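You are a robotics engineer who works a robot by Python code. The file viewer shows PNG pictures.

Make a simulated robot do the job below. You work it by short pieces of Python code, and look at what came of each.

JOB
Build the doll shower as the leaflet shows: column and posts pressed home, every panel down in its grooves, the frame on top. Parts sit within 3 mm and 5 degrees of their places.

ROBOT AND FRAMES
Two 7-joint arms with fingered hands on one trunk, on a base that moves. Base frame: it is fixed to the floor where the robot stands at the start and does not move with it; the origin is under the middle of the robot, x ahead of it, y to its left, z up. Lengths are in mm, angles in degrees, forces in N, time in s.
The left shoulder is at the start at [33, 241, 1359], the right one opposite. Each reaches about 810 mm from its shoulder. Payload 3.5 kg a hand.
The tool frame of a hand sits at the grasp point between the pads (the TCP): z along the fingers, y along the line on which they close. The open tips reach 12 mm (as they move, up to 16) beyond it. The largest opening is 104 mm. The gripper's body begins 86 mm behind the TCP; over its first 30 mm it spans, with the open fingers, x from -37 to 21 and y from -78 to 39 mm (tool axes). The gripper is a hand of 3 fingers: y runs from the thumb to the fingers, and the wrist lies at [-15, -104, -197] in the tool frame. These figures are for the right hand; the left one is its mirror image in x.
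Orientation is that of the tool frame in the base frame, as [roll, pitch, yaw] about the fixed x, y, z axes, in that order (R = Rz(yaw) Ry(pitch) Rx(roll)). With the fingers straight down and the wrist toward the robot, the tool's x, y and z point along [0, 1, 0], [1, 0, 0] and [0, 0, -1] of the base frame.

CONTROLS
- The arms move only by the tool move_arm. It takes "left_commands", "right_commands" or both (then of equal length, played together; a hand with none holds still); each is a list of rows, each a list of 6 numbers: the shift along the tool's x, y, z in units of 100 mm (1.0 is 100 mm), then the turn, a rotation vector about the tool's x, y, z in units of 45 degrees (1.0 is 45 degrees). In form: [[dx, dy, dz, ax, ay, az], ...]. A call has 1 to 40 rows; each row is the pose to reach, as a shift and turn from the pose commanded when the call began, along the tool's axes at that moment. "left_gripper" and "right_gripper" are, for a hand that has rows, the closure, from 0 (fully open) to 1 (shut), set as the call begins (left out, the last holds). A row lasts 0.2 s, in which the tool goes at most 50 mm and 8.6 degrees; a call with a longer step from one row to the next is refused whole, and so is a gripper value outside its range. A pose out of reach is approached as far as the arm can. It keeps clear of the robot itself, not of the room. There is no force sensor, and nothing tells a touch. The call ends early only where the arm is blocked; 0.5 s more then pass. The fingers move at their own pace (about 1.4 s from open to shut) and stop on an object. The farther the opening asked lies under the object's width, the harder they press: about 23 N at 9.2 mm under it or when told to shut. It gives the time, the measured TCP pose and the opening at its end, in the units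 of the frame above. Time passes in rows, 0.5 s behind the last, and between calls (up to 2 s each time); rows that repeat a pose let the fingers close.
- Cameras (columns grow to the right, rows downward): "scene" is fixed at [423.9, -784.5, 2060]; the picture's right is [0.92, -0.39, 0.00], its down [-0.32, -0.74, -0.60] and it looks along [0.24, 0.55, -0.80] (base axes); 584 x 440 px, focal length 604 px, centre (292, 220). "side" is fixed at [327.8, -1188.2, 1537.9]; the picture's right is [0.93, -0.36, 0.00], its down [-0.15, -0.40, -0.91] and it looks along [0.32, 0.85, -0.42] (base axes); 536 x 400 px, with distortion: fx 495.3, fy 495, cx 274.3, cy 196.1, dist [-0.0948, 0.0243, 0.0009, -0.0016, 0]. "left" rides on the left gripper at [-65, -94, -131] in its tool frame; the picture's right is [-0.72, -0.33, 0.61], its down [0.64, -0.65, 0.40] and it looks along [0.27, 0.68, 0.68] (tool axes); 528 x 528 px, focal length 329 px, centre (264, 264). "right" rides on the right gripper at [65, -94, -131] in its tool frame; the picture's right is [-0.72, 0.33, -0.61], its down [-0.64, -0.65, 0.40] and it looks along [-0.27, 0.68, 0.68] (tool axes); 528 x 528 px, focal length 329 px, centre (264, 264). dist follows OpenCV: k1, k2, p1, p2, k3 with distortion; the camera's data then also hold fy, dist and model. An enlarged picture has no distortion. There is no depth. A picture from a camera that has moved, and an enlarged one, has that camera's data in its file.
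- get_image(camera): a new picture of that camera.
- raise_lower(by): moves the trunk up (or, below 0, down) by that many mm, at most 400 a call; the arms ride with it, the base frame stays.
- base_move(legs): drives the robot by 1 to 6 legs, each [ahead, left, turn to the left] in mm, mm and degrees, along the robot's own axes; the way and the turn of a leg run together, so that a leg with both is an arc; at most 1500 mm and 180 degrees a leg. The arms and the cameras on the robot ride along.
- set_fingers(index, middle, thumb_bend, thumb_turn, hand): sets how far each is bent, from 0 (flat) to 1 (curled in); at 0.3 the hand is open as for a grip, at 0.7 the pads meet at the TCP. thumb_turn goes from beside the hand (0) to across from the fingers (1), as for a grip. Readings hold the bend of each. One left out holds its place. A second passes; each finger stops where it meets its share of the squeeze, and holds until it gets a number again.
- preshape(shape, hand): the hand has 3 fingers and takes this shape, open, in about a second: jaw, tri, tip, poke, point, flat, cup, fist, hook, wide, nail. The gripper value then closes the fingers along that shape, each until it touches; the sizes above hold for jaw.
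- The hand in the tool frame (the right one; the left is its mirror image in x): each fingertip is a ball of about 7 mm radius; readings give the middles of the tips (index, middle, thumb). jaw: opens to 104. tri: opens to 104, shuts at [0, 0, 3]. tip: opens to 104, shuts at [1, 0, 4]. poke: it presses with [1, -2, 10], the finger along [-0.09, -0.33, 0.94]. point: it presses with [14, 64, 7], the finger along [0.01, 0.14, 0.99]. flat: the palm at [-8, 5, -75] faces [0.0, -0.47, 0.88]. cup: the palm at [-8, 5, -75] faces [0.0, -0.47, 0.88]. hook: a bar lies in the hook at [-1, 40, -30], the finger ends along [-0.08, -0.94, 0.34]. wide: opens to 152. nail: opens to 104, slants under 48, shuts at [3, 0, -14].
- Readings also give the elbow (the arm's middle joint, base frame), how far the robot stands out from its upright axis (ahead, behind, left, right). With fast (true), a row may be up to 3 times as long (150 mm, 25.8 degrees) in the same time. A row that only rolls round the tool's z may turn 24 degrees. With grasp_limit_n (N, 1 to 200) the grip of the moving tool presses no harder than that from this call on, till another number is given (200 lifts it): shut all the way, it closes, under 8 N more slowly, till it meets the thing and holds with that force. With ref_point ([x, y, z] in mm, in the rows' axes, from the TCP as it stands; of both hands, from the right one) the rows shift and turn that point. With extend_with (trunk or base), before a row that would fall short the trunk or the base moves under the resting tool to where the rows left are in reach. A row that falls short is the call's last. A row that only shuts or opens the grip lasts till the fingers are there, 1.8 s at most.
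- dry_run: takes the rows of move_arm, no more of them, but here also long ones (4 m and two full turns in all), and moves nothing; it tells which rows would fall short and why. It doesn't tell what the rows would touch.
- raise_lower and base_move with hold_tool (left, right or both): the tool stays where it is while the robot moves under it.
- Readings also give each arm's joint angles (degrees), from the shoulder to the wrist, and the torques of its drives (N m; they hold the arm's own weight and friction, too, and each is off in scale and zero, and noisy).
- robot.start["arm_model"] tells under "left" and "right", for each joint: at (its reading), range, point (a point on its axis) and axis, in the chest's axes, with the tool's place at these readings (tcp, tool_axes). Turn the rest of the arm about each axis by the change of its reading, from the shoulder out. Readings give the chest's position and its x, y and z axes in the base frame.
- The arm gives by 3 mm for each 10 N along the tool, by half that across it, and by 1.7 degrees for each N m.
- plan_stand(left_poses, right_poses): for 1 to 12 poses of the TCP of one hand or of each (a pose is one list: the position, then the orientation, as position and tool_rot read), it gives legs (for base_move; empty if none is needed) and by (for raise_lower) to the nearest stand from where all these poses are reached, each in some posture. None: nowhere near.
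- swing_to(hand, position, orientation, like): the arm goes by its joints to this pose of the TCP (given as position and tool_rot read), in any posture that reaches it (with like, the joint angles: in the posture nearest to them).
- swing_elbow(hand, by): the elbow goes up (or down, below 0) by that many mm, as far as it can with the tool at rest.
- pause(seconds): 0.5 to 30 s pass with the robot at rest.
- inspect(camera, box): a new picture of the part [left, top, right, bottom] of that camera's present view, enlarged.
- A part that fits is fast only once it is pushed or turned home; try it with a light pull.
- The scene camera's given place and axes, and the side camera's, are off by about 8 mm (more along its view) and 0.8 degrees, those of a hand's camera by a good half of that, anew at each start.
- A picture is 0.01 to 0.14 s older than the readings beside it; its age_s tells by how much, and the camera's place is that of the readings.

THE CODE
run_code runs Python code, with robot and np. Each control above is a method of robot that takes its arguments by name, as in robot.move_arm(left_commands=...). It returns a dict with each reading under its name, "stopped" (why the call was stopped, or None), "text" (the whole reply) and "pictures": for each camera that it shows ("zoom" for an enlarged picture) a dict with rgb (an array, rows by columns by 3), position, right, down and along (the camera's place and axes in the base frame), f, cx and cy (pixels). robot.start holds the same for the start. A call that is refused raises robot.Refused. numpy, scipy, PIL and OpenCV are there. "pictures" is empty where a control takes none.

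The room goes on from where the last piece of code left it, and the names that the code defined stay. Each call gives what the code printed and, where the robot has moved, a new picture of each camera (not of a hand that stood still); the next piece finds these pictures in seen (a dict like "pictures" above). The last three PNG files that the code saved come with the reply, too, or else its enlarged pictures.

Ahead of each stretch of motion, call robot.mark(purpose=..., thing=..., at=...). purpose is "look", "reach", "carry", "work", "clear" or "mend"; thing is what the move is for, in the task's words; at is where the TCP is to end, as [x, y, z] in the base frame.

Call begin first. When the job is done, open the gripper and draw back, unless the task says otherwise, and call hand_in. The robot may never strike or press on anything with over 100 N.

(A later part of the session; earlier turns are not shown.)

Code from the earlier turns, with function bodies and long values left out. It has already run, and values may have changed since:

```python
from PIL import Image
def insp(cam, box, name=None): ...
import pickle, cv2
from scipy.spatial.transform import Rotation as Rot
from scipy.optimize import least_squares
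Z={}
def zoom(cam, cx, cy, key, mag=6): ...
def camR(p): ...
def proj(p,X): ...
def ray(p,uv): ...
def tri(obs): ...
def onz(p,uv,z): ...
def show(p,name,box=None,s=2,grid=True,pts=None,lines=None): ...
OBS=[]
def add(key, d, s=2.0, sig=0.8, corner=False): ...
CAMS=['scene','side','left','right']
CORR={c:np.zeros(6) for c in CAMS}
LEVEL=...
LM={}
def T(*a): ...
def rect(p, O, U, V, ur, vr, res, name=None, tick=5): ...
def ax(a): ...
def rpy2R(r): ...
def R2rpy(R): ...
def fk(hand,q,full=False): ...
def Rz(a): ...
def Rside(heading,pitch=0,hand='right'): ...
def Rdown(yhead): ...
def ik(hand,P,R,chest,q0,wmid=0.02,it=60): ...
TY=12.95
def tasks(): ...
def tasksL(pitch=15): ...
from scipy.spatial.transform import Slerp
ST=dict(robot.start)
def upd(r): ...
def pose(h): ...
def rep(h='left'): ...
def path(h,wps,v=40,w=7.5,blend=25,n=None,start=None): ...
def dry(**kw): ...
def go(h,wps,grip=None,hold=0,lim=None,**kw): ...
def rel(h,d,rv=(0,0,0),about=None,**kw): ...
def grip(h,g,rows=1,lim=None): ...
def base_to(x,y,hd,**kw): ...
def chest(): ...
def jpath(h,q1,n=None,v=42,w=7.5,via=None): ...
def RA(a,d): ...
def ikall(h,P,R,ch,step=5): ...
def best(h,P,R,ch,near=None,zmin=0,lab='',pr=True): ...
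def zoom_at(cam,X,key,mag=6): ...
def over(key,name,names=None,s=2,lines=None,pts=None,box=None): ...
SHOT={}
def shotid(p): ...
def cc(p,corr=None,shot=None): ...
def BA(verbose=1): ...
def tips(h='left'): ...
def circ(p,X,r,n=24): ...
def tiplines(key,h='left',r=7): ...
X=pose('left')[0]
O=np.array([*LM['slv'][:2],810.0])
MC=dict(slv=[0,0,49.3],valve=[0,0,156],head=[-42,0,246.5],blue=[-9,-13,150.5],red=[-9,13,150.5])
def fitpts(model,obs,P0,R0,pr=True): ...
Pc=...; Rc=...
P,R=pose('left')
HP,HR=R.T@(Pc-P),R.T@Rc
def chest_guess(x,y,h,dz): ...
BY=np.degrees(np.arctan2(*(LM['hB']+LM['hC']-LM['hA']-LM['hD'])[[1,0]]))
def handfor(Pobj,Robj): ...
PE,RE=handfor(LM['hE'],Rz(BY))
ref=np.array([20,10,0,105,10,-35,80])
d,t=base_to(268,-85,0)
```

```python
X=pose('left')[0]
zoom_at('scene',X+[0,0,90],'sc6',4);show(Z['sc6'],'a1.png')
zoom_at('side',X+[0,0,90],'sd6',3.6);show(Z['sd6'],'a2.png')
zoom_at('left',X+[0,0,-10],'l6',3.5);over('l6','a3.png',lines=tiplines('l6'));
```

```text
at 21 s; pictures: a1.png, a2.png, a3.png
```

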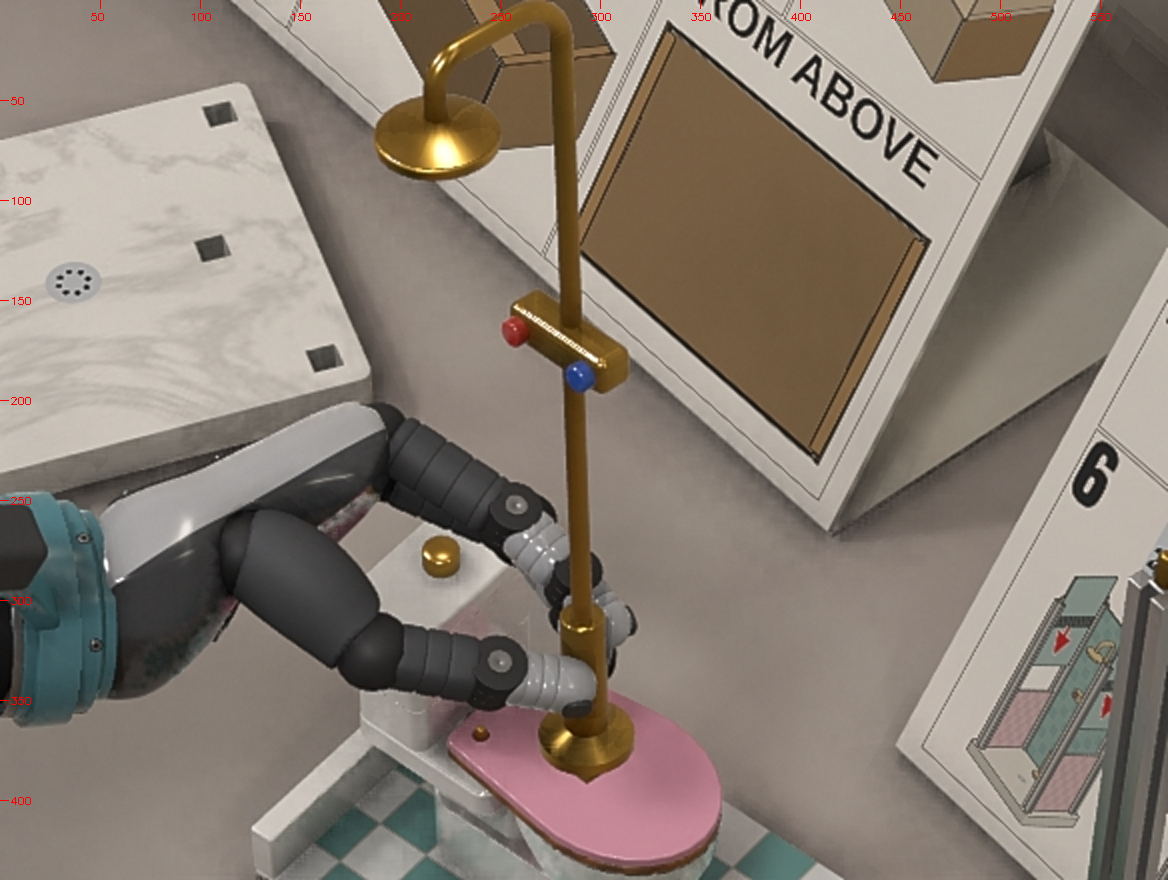

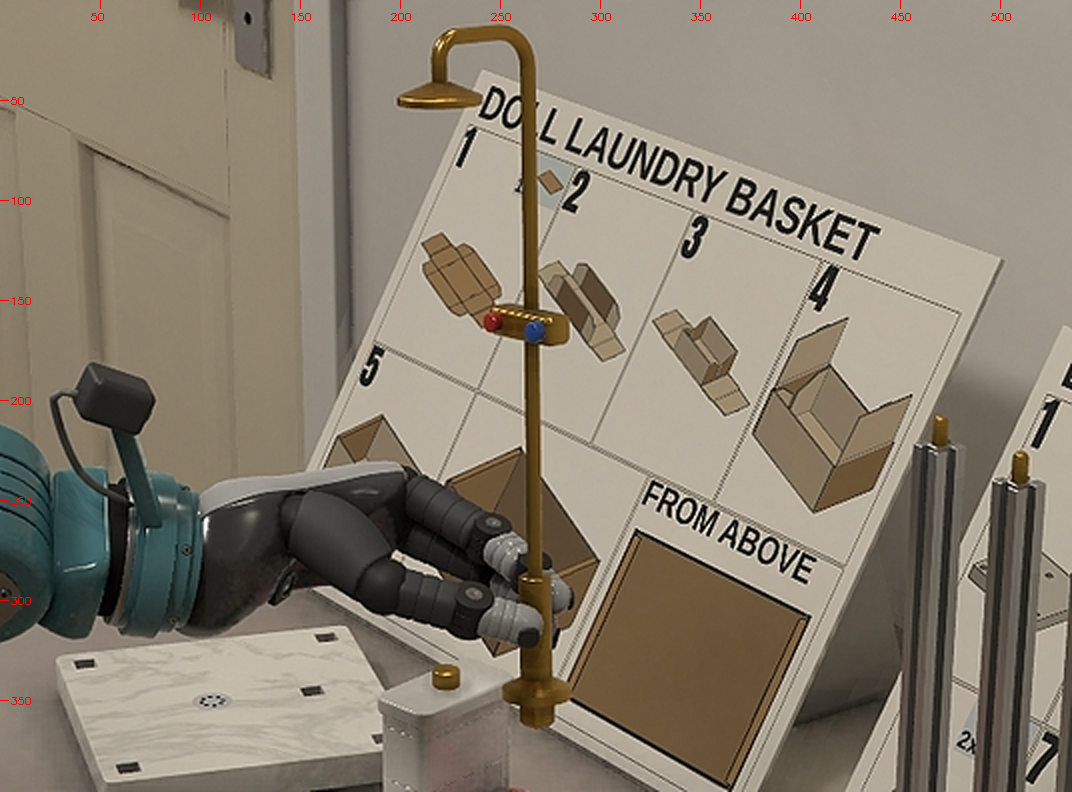

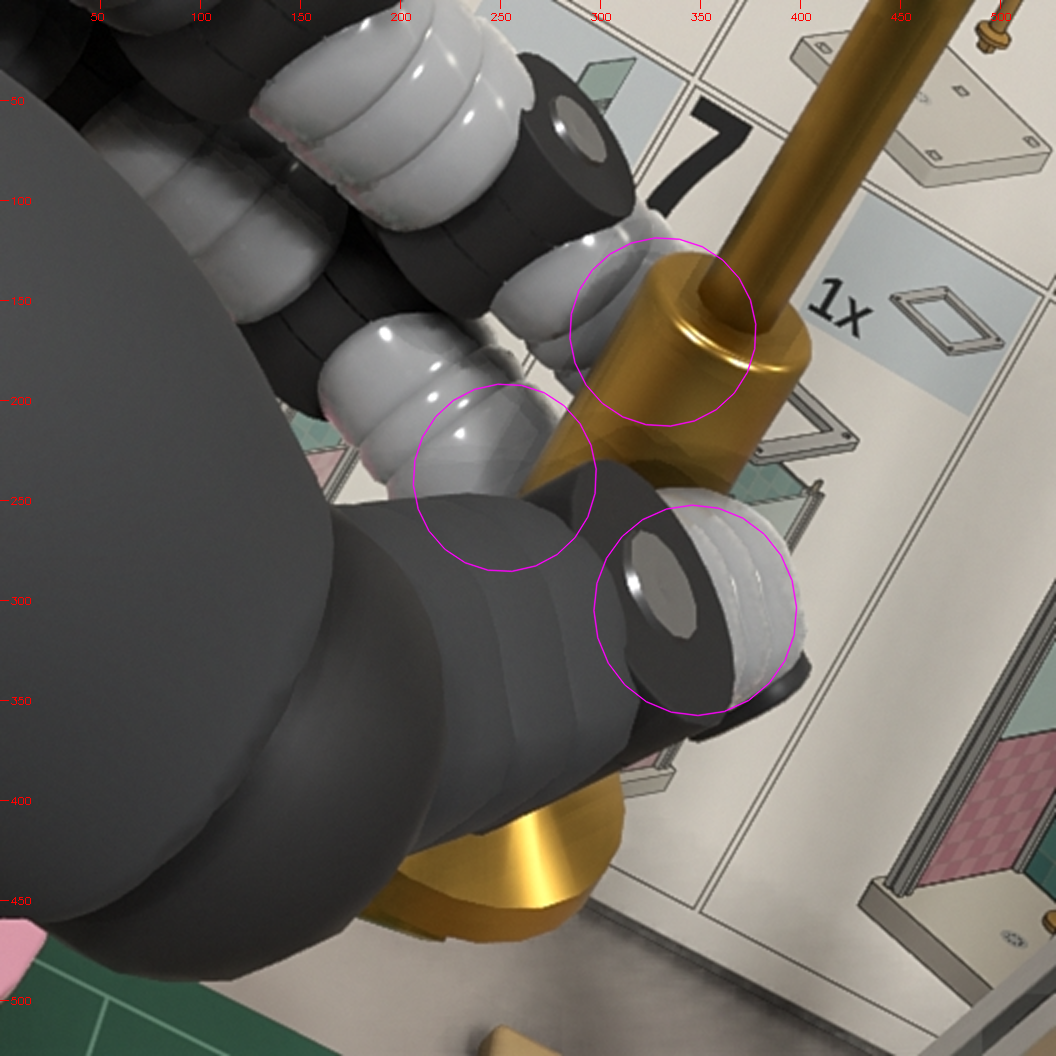

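```python
MC=dict(slv=[0,0,49.3],valve=[0,0,156.3],head=[-42.2,0,247],blue=[-9.2,-12.6,150.4],red=[-9.2,12.6,150.4])
Pc,Rc=fitpts(MC,dict(sc6=dict(slv=(581,619),valve=(570,321),blue=(580,376),red=(515,331),head=(435,117)),sd6=dict(slv=(533,579),head=(439,80),valve=(531,311),blue=(535,331),red=(492,322)),l6=dict(slv=(735,311)),l6b=dict(red=(313,309),blue=(647,506))),X-[0,0,35],Rz(TY))
print(Pc,R2rpy(Rc),Rc[:,2])
def inhand(Pc,Rc,h='left'):
    global HP,HR
    P,R=pose(h);HP,HR=R.T@(Pc-P),R.T@Rc;print('in tool',HP,HR[:,2],HR[:,0])
    for t in ST[h+'_fingertips']:
        w=Rc.T@(P+R@np.array(t)-Pc);print('  tip in part',w,np.linalg.norm(w[:2]).round(1))
inhand(Pc,Rc)
PE,RE=handfor(LM['hE'],Rz(BY));print(PE,R2rpy(RE),RE[:,2],RE[:,1])
```

```text
res mm [ 0.3 -0.4  0.3  0.2 -0.5 -0.  -0.1  0.6  0.2 -1.1  0.8  0.1  0.2  1.2 -0.  -0.  -0.6  1.   0.1  1.1 -0.4  0.3  1.  -0.5 -0.1 -1.2]
[768.72   0.9  959.71] [-7.    4.26 18.87] [0.03 0.14 0.99]
in tool [31.43 -6.61 13.15] [-0.93  0.12 -0.33] [-0.04  0.9   0.43]
  tip in part [10.2   0.05 39.76] 10.2
  tip in part [ 7.75  5.87 24.09] 9.7
  tip in part [-9.71 -5.32 32.21] 11.1
[787.98 378.11 834.43] [160.21  69.2   91.67] [ 0.36 -0.87 -0.33] [0.93 0.34 0.12]
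at 21 s; pictures: none, as the robot has not moved
```

```python
P,R=pose('left')
Rm=Slerp([0,1],Rot.from_matrix([R,RE]))(0.7).as_matrix()
Ph=PE+[0,0,32]
rows=path('left',[([780,260,995],Rm),(Ph+[0,-15,50],RE),(Ph,RE)],v=24,w=4,blend=30);print(len(rows))
r=dry(left=rows)
if 'every row' in r['text']:
    robot.mark(purpose='carry',thing='column',at=PE.round(0).tolist())
    upd(robot.move_arm(left_commands=rows));rep()
X=pose('left')[0]
zoom_at('scene',X+[0,0,70],'sc7',4);show(Z['sc7'],'a1.png')
zoom_at('side',X+[0,0,80],'sd7',3.6);show(Z['sd7'],'a2.png')
zoom('left',345,255,'l7',1.45);show(Z['l7'],'a3.png');
```

```text
21
dry: every row is in reach
left fingertips at the last pose, as now bent (base frame): [[794.0, 376.0, 872.0], [793.0, 382.0, 857.0], [774.0, 371.0, 866.0]]
t 26.0 left [785.8, 378.4, 866.2] [160.4, 69.2, 92.0] w 4.1 
  q [18.1, 69.6, -30.8, 66.6, 1.4, 43.1, 134.4] tq [6.22, 13.66, 6.58, 1.28, 0.98, 0.39, -0.04] elbow [384.8, 435.7, 1040.1] 
  tips [[-6.1, 7.4, 4.2], [10.8, 6.3, 3.3], [0.3, -14.1, 1.6]] base [258.5, -81.6, -0.5] chest [320.2, -82.9, 1158.2] [0.1696, -0.001, 0.9855]
at 26 s; pictures: scene, left, side, a1.png, a2.png, a3.png
```

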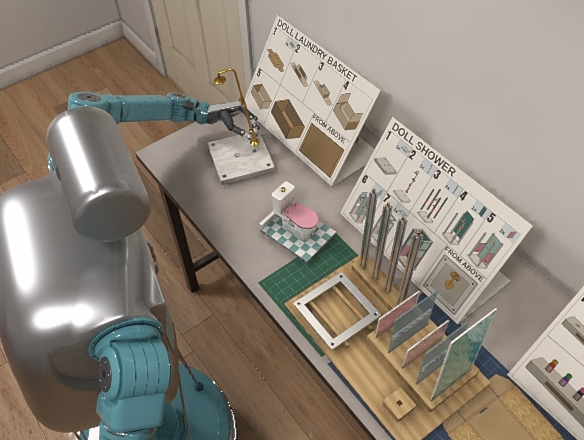

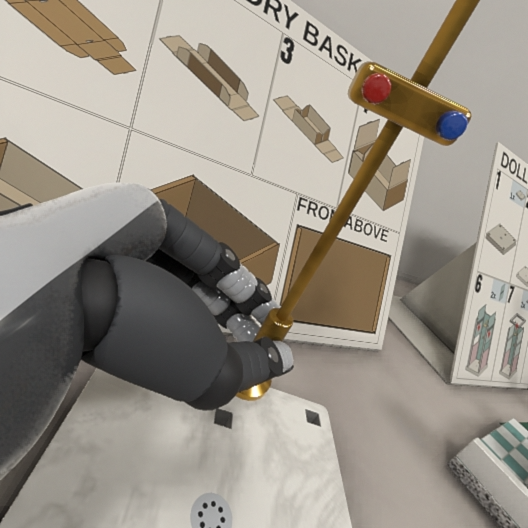

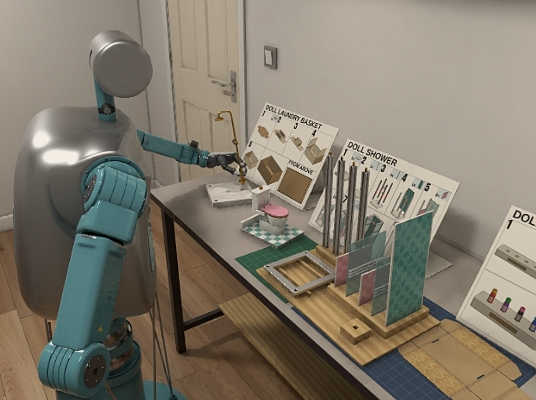

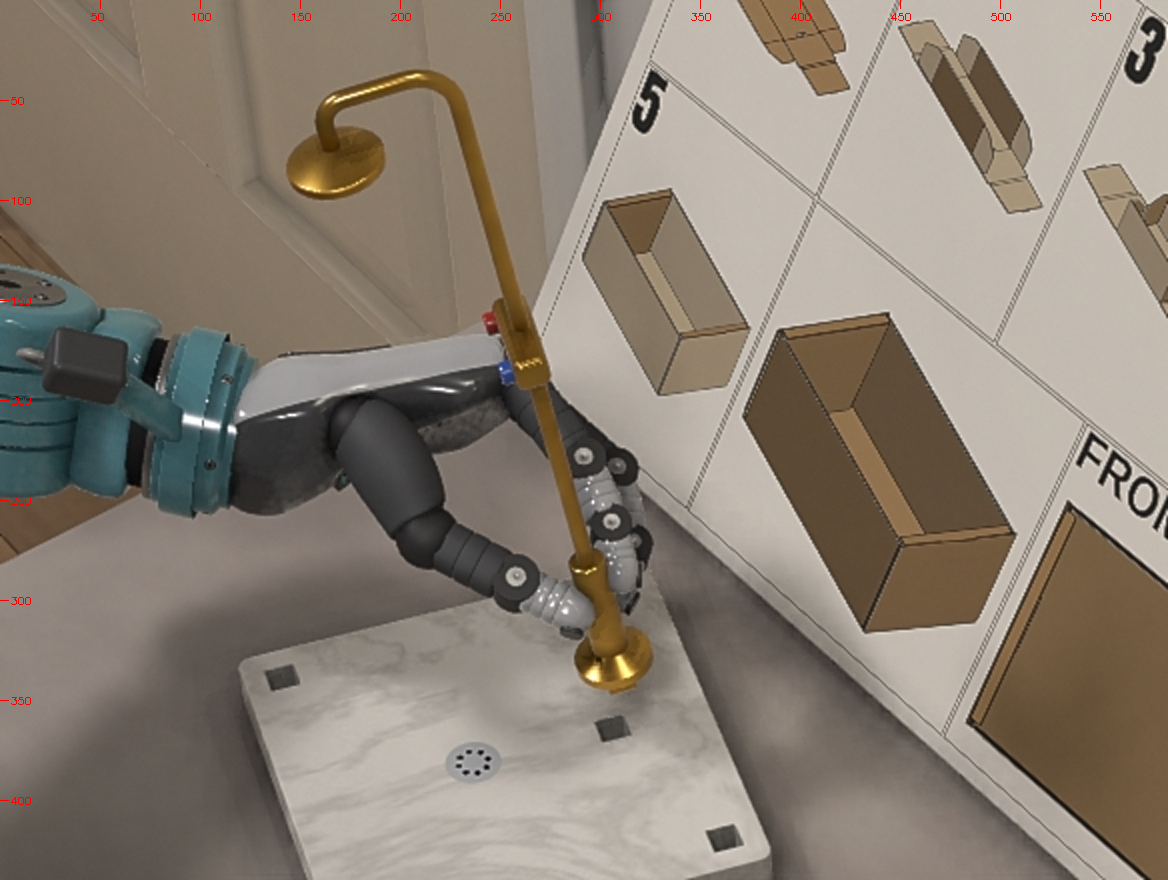

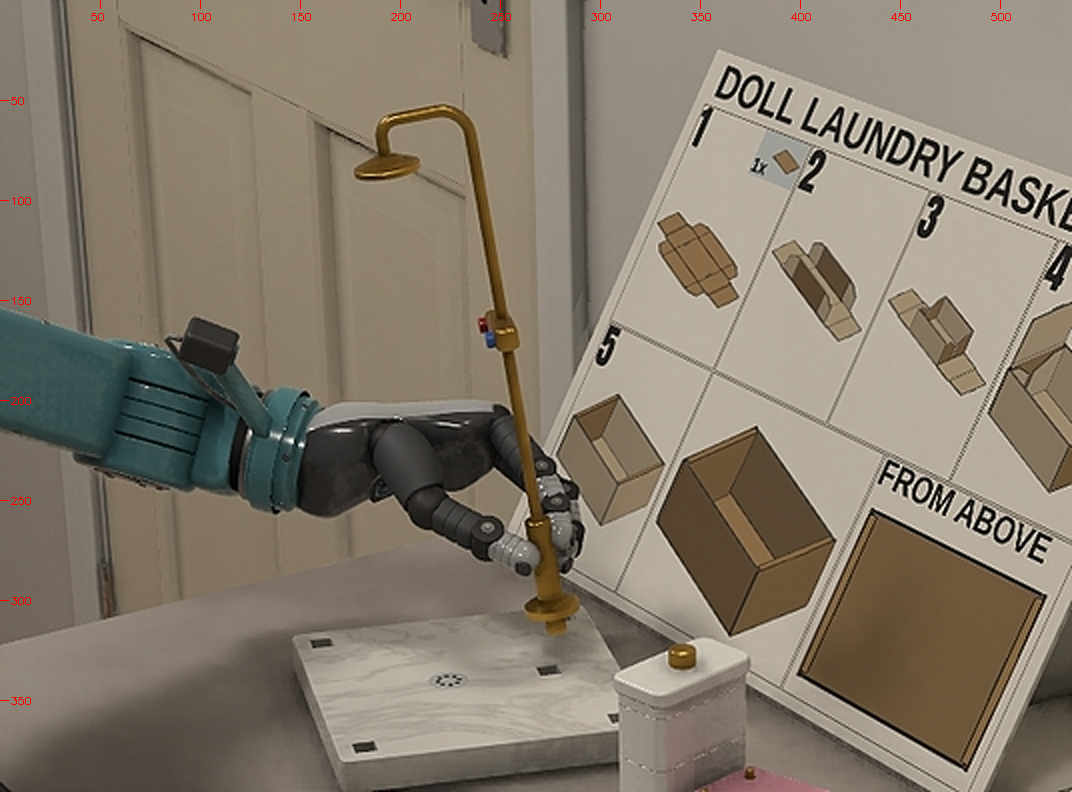

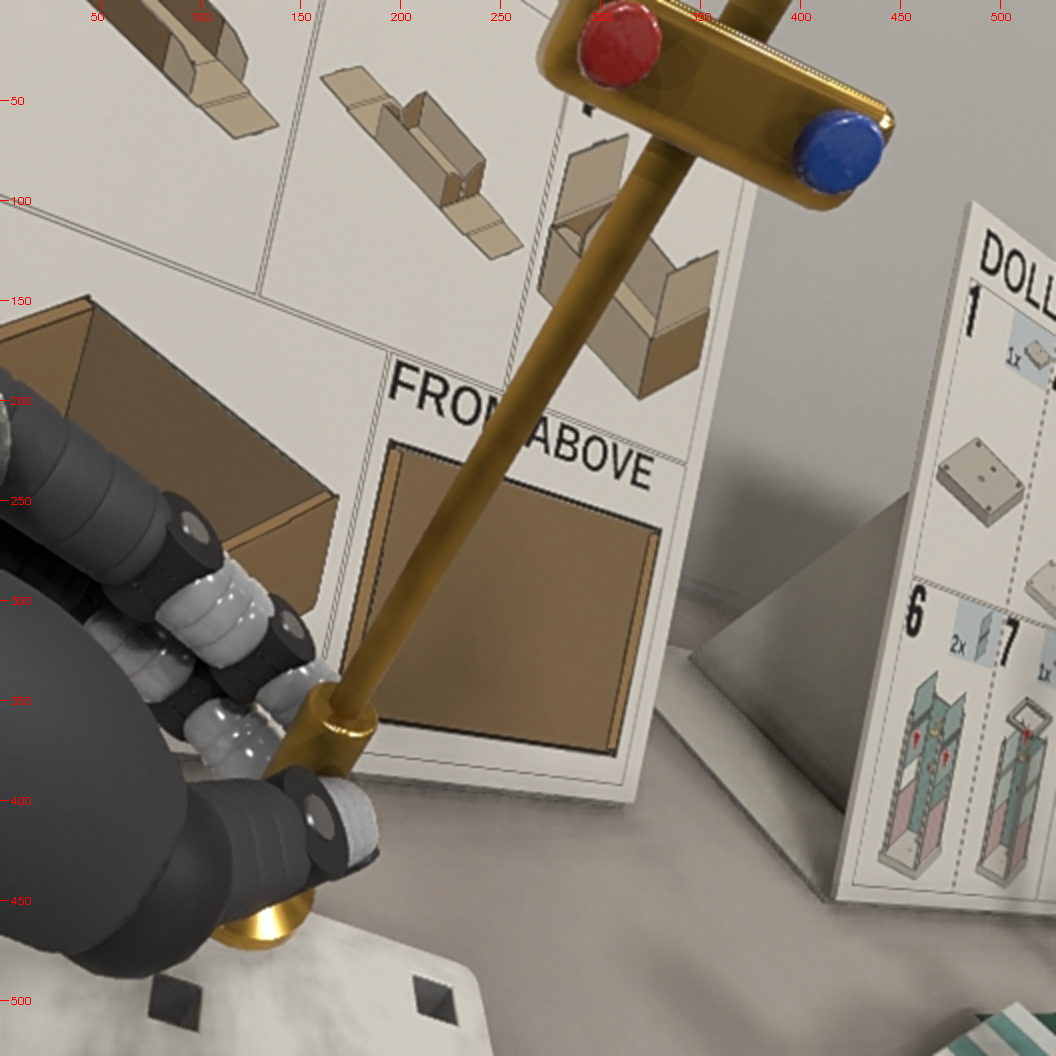

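```python
zoom_at('scene',X+[0,0,-25],'sc7b',6);show(Z['sc7b'],'a1.png',box=[150,70,450,370],s=3.5)
zoom_at('side',X+[0,0,-25],'sd7b',6);show(Z['sd7b'],'a2.png',box=[120,50,420,350],s=3.5)
zoom('left',258,453,'l7b',3.5);over('l7b','a3.png',['hE','hC','drain']);print(2*proj(cc(Z['l7b']),np.array([LM[n] for n in ['hE','hC','drain']])))
Pc,Rc=fitpts(MC,dict(sc7=dict(slv=(586,565),valve=(519,329),blue=(507,372),red=(490,323),head=(331,146)),sd7=dict(slv=(536,523),head=(383,155),blue=(490,340),red=(482,325)),l7=dict(slv=(342,709),red=(620,44),blue=(838,152))),X-[0,0,35],Rz(TY))
print(Pc,R2rpy(Rc),Rc[:,2]);inhand(Pc,Rc)
```

```text
[[266.57 278.53]
 [900.12 277.5 ]
 [174.54 970.65]]
res mm [ 0.1  0.2  0.7  0.2 -0.4  1.   0.1  1.7  0.   0.4  0.1 -0.5  0.5 -0.1 -0.7  0.6 -0.3  1.   0.2 -0.1 -0.  -2.1 -0.4 -2.9]
[788.2  373.34 832.4 ] [-2.97 -7.39 -7.67] [-0.12  0.07  0.99]
in tool [29.77 -3.55 16.58] [-0.9   0.03 -0.43] [-0.18  0.88  0.43]
  tip in part [10.77  0.64 37.99] 10.8
  tip in part [ 6.38  7.56 23.14] 9.9
  tip in part [-10.51  -4.79  32.72] 11.5
at 26 s; pictures: a1.png, a2.png, a3.png
```

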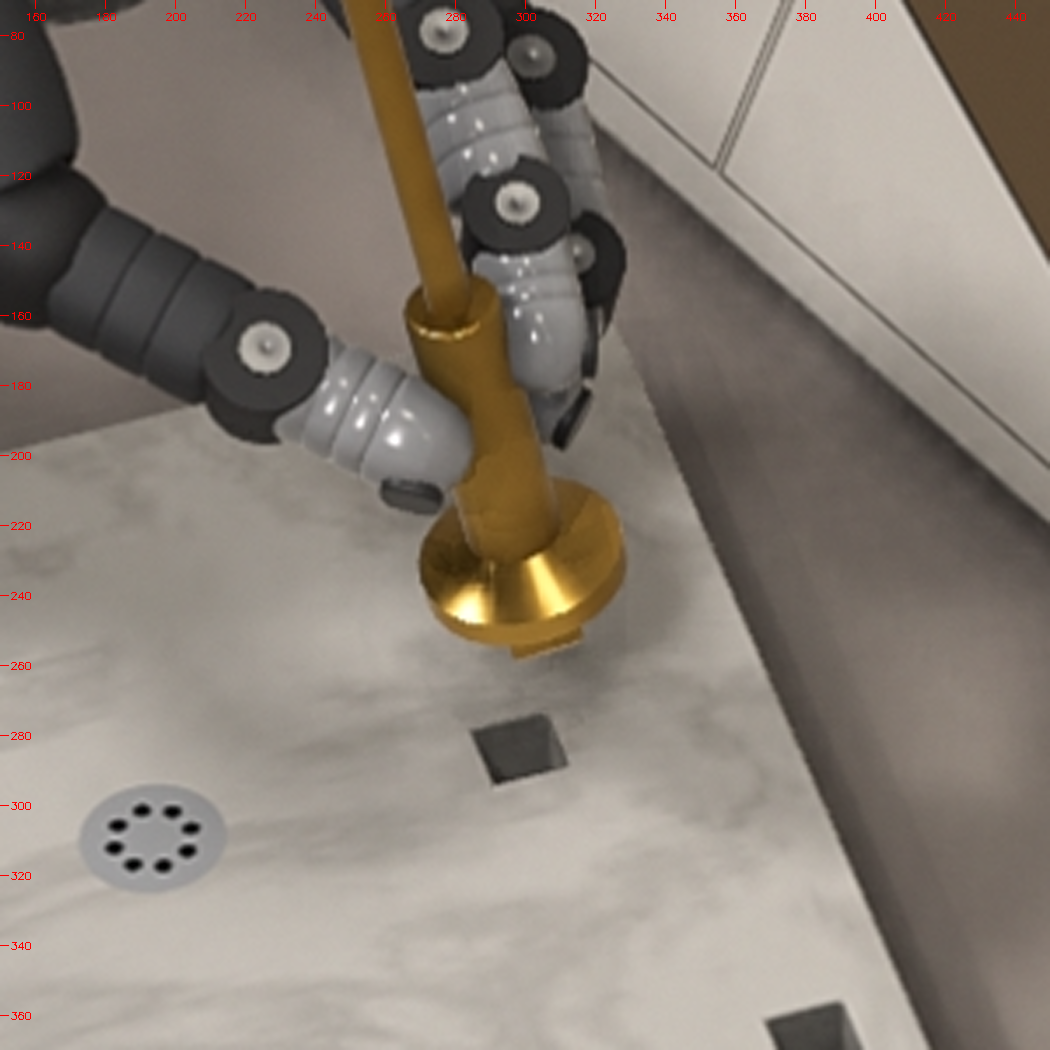

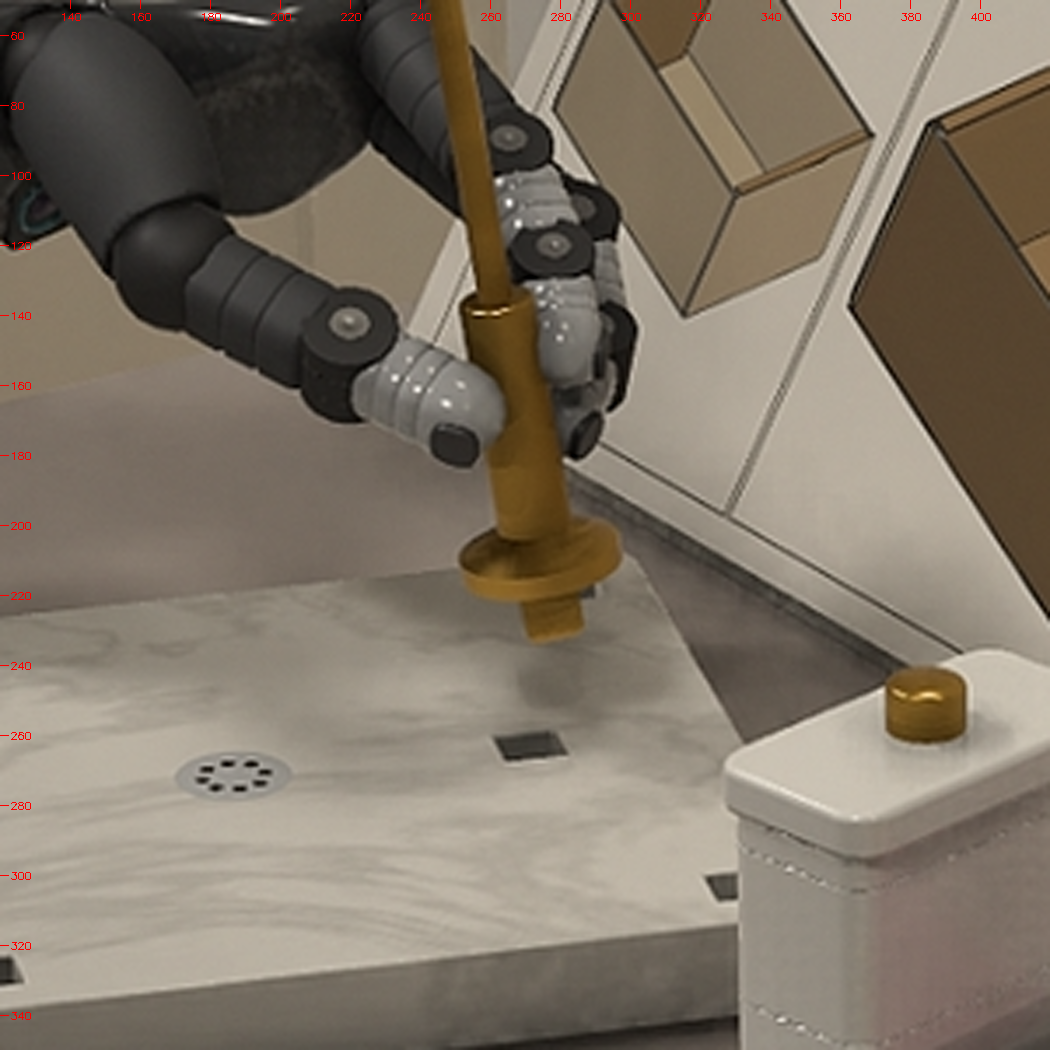

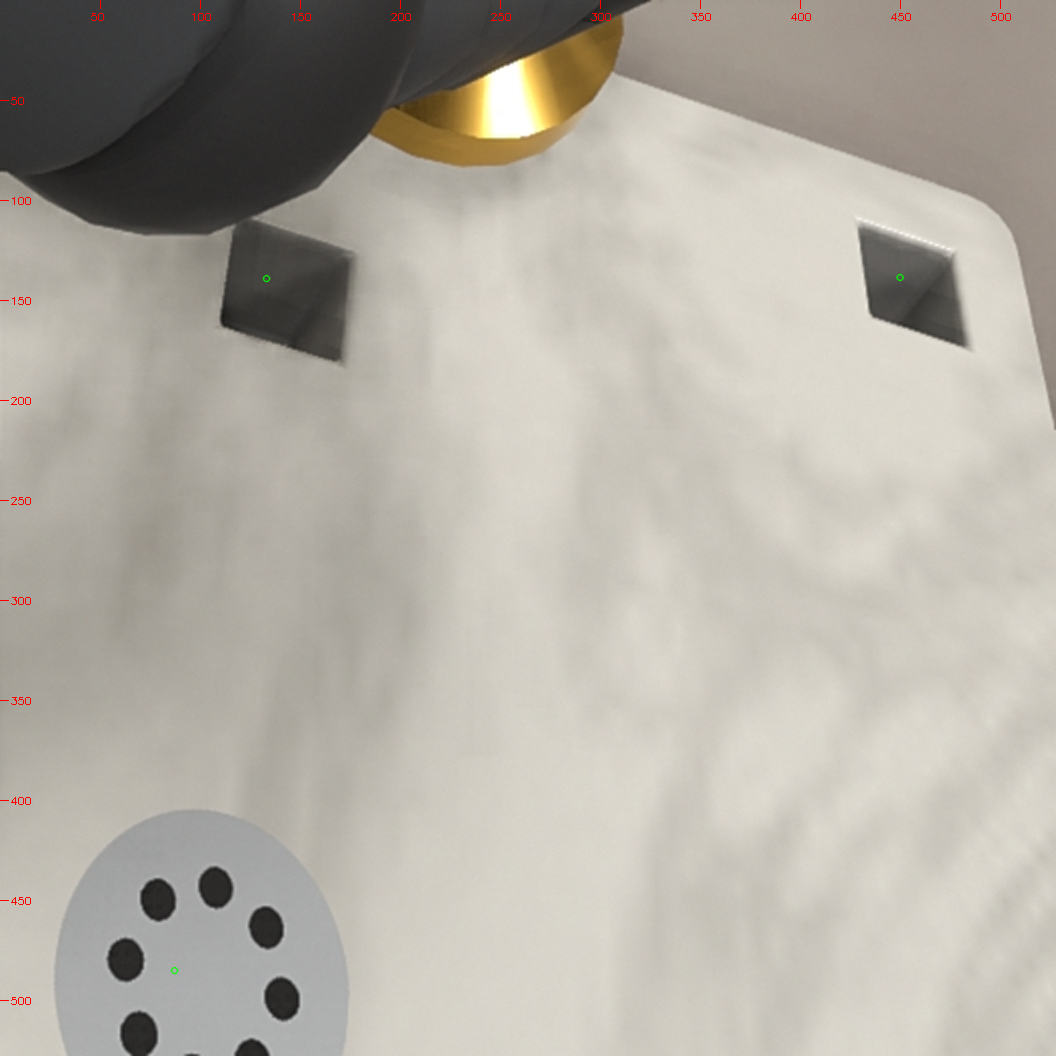

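```python
add('l7b',dict(hE=(287,290),hC=(912,284),drain=(202,978)),sig=1.0)
import inspect as _i
SP=[0.7,0.15]
def BA(verbose=1):
    names=sorted({o[0] for o in OBS});keys=sorted({o[1] for o in OBS})
    sids=sorted({shotid(Z[k]) for k in keys}-{None})
    for n in names:
        if n not in LM:
            ob=[(cc(Z[k]),uv) for nn,k,uv,s in OBS if nn==n]
            LM[n]=tri(ob)[0] if len(ob)>1 else onz(ob[0][0],ob[0][1],800)
    nl=len(names);ix={n:i for i,n in enumerate(names)}
    G={k:(np.array([ix[o[0]] for o in OBS if o[1]==k]),np.array([o[2] for o in OBS if o[1]==k]),np.array([o[3] for o in OBS if o[1]==k])[:,None]) for k in keys}
    x0=np.r_[np.concatenate([CORR[c] for c in CAMS]),np.concatenate([LM[n] for n in names]),np.concatenate([SHOT.get(s,np.zeros(6)) for s in sids])]
    def un(x):
        return {c:x[6*i:6*i+6] for i,c in enumerate(CAMS)},x[24:24+3*nl].reshape(-1,3),{s:x[24+3*nl+6*i:30+3*nl+6*i] for i,s in enumerate(sids)}
    def res(x,split=False):
        corr,L,sh=un(x)
        r={k:(proj(cc(Z[k],corr,sh),L[G[k][0]])-G[k][1])/G[k][2] for k in keys}
        if split: return r
        r=[v.ravel() for v in r.values()]
        for c in CAMS:
            sp,sa=(6,0.6) if c in('scene','side') else (3,0.35)
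            r+=[corr[c][:3]/sp,corr[c][3:]/sa]
        for s in sids: r+=[sh[s][:3]/SP[0],sh[s][3:]/SP[1]]
        for g in LEVEL:
            z=np.array([L[ix[n]][2] for n in g]);r+=[(z-z.mean())/0.15]
        return np.concatenate(r)
    s=least_squares(res,x0,loss='soft_l1',f_scale=2,max_nfev=25)
    corr,L,sh=un(s.x);CORR.update(corr);SHOT.update(sh)
    for n in names: LM[n]=L[ix[n]]
    if verbose:
        for c in CAMS: print(c,CORR[c])
        for k in sids: print(k[0],np.array(k[1]),SHOT[k])
        for n in (names if verbose>1 else ['hA','hB','hC','hD','hE','P1','P4','slv','fFR']): print(n,LM[n])
        for k,r in res(s.x,True).items():
            for i,rr,sg in zip(G[k][0],r,G[k][2]):
                if np.linalg.norm(rr)>2.2: print('big',names[i],k,rr*sg)
        print('cost',s.cost,len(OBS))
BA()
from scipy.ndimage import map_coordinates
def chan(p,mode):
    im=cv2.GaussianBlur(p['rgb'].astype(np.float32),(0,0),0.9)
    if mode=='gold': return ((im[...,0]-im[...,2])/(im.sum(2)+30)*400)[...,None]
    return im
def findedges(p,A,B,img,rng,sign=0,minc=2.0):
    # A: sample points 3D, B: a second point along the edge; returns index, found px, normal
    a=proj(p,A);t=proj(p,B)-a;t/=np.linalg.norm(t,axis=1)[:,None]+1e-9;n=np.c_[-t[:,1],t[:,0]]
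    H,W=img.shape[:2];s=np.arange(-rng-1,rng+1.01,0.25)
    ok=(a[:,0]>rng+3)&(a[:,0]<W-rng-3)&(a[:,1]>rng+3)&(a[:,1]<H-rng-3)
    prof=0
    for o in(-1.5,0,1.5):
        xy=a[:,None,:]+o*t[:,None,:]+s[None,:,None]*n[:,None,:]-0.5
        prof=prof+np.stack([map_coordinates(img[...,c],[xy[...,1],xy[...,0]],order=1,mode='nearest') for c in range(img.shape[2])],-1)/3
    g=prof[:,4:]-prof[:,:-4];sc=s[2:-2]
    g=np.linalg.norm(g,axis=2)/np.sqrt(img.shape[2]) if np.isscalar(sign) and sign==0 else np.maximum(0,g.mean(2)*np.reshape(sign,(-1,1)))
    gw=g*np.exp(-0.5*(sc/(rng*0.9))**2)
    j=np.clip(gw.argmax(1),3,len(sc)-4);i=np.arange(len(a))
    w=np.stack([g[i,j+k] for k in range(-3,4)],1);w=np.maximum(w-0.6*w.max(1,keepdims=True),0)+1e-9
    off=sc[j]+(w@np.arange(-3,4))/w.sum(1)*0.25
    ok&=(g[i,j]>minc)&(np.abs(off)<rng-0.3)
    return ok,a+off[:,None]*n,n
def edgefit(model,x0,keys,mode='rgb',ranges=(7,4,2.5),prior=None,pr=True,draw=None,minc=2.0):
    # model(x,key,cam)->(A,B,sign)
    x=np.array(x0,float);P={k:cc(Z[k]) for k in keys};IM={k:chan(Z[k],mode) for k in keys}
    for rng in ranges:
        D={}
        for k in keys:
            A,B,sg=model(x,k,P[k]);ok,q,n=findedges(P[k],A,B,IM[k],rng,sg,minc)
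            D[k]=(ok,q,n,np.linalg.norm(A-P[k]['position'],axis=1)/P[k]['f'])
        def res(y,sp=False):
            r={k:(((proj(P[k],model(y,k,P[k])[0])-D[k][1])*D[k][2]).sum(1)*D[k][3])[D[k][0]] for k in keys}
            if sp: return r
            return np.r_[np.concatenate(list(r.values()))/0.15,prior(y) if prior else []]
        s=least_squares(res,x,loss='cauchy',f_scale=1.0 if rng<5 else 3,max_nfev=30);x=s.x
    if pr:
        for k,r in res(x,True).items(): print('  ',k,'n',len(r),'of',len(D[k][0]),'med|r| %.2f'%np.median(np.abs(r)),'inl %.2f'%np.mean(np.abs(r)<0.3))
    if draw:
        for k,nm in draw.items():
            c=show(Z[k],None,grid=False)
            for u in proj(P[k],model(x,k,P[k])[0]): cv2.circle(c,(int((u[0]*2-0.5)*16),int((u[1]*2-0.5)*16)),20,(0,255,0),-1,cv2.LINE_AA,4)
            Image.fromarray(c).save(nm)
    return x
def cylsil(a,b,r,C,n):
    a=np.array(a);b=np.array(b);d=(b-a)/np.linalg.norm(b-a);P=a+np.outer(np.linspace(0,1,n),b-a)
    v=C-P;v-=np.outer(v@d,d);D=np.linalg.norm(v,axis=1)[:,None];v/=D;w=np.cross(d,v)
    A=np.r_[P+r*(v*r/D+w*np.sqrt(1-(r/D)**2)),P+r*(v*r/D-w*np.sqrt(1-(r/D)**2))]
    return A,np.r_[A[:n]+d,A[n:]-d]
def ringpts(c,r,C,a0,a1,n):
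    ph=np.arctan2(C[1]-c[1],C[0]-c[0])+np.radians(np.linspace(a0,a1,n))
    A=np.array(c)+r*np.c_[np.cos(ph),np.sin(ph),0*ph];return A,A+np.c_[-np.sin(ph),np.cos(ph),0*ph]*0.3
def segpts(a,b,n,m=0.12):
    a=np.array(a,float);b=np.array(b,float);A=a+np.outer(np.linspace(m,1-m,n),b-a);return A,A+(b-a)/np.linalg.norm(b-a)
def pose_of(x,P0,R0): return P0+x[:3],Rot.from_rotvec(np.radians(x[3:6])).as_matrix()@R0
def colmodel(P0,R0):
    def m(x,k,p):
        P,R=pose_of(x,P0,R0);C=R0.T@(p['position']-P0)
        L=[cylsil([0,0,62],[0,0,138],3,C,16),cylsil([0,0,168],[0,0,240],3,C,12),ringpts([0,0,0],13,C,-75,75,16)]
        if p['cam']!='left':
            L+=[cylsil([0,0,12],[0,0,20],7,C,3),ringpts([-42.2,0,237],17,C,-80,80,12),cylsil([-33,0,262.3],[-12,0,262.3],3,C,6),cylsil([-42.2,0,250],[-42.2,0,253],3,C,3)]
        else: L+=[cylsil([0,0,42],[0,0,48],7,C,3)]
        A=np.concatenate([l[0] for l in L]);B=np.concatenate([l[1] for l in L])
        return A@R.T+P,B@R.T+P,0
    return m
Pc,Rc=fitpts(MC,dict(sc7=dict(slv=(586,565),valve=(519,329),blue=(507,372),red=(490,323),head=(331,146)),sd7=dict(slv=(536,523),head=(383,155),blue=(490,340),red=(482,325)),l7=dict(slv=(342,709),red=(620,44),blue=(838,152))),X-[0,0,35],Rz(TY))
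print(Pc,R2rpy(Rc))
x=edgefit(colmodel(Pc,Rc),np.zeros(6),['sc7','sc7b','sd7','sd7b','l7','l7b'],'gold',draw={'sc7':'a1.png','sd7b':'a2.png','l7':'a3.png'})
Pc,Rc=pose_of(x,Pc,Rc);print(Pc,R2rpy(Rc),Rc[:,2]);inhand(Pc,Rc)
for a,b in(((297.4,258),(271.4,233.1)),((316.3,252.3),(286.9,231.1))):
    for k,uv in(('sc7b',a),('sd7b',b)):
        o,d=ray(cc(Z[k]),uv);o=Rc.T@(o-Pc);d=Rc.T@d;print(k,o+d*(-4.8-o[1])/d[1])
```

```text
scene [-1.87 -0.8  -1.47  0.65 -0.55  0.25]
side [-4.37 -4.96 -4.39 -0.18 -0.2  -0.52]
left [ 1.15 -3.16  3.81 -0.22  0.17  0.07]
right [ 1.59  1.08 -0.86  0.12 -0.07  0.27]
left [ 274.3  112.6 1223.2] [ 0.14 -0.04  0.31 -0.09 -0.08 -0.01]
left [ 560.  -321.2 1026. ] [ 0.15 -0.41  0.    0.07  0.03 -0.03]
left [ 561.5 -323.4 1225.8] [ 0.13  0.34  0.03 -0.03  0.12  0.04]
left [651.1 435.2 960.9] [-0.02 -0.18 -0.15  0.03  0.01  0.01]
left [ 656.1 -415.8  942.1] [-0.33  0.13  0.   -0.02 -0.04  0.01]
right [ 323.9 -145.1 1273.4] [ 0.08  0.06 -0.05  0.02 -0.01  0.05]
hA [684.78 446.46 801.22]
hB [812.22 436.79 801.23]
hC [802.57 309.25 801.21]
hD [675.07 318.36 801.25]
hE [785.39 374.34 801.23]
P1 [ 887.02 -103.11 1099.66]
P4 [ 916.97 -234.39 1099.73]
slv [ 800.71 -441.07  861.08]
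fFR [ 730.22 -261.43  808.99]
cost 18.465663092430518 123
res mm [ 0.2 -0.5  0.7 -0.3 -0.4  0.5  0.1  1.1 -0.1  0.   0.2 -0.5  0.4 -0.1 -0.7  0.6 -0.2  1.   0.1  0.5  0.3 -0.1 -0.5 -0.9]
[788.1  373.93 833.09] [-2.76 -7.49 -7.74]
   sc7 n 100 of 108 med|r| 0.36 inl 0.45
   sc7b n 46 of 108 med|r| 0.24 inl 0.67
   sd7 n 108 of 108 med|r| 0.57 inl 0.24
   sd7b n 50 of 108 med|r| 0.31 inl 0.48
   l7 n 34 of 78 med|r| 0.23 inl 0.53
   l7b n 1 of 78 med|r| 0.21 inl 1.00
[788.31 373.7  833.89] [ -1.75  -7.68 -13.86] [-0.12  0.06  0.99]
in tool [28.51 -3.14 15.81] [-0.9   0.03 -0.43] [-0.22  0.83  0.51]
  tip in part [10.43  1.73 36.49] 10.6
  tip in part [ 5.32  8.03 21.6 ] 9.6
  tip in part [-10.14  -5.98  31.29] 11.8
sc7b [-4.01 -4.8  -9.85]
sd7b [ -3.92  -4.8  -10.44]
sc7b [ 5.3  -4.8  -8.89]
sd7b [  5.42  -4.8  -10.79]
at 26 s; pictures: a1.png, a2.png, a3.png
```

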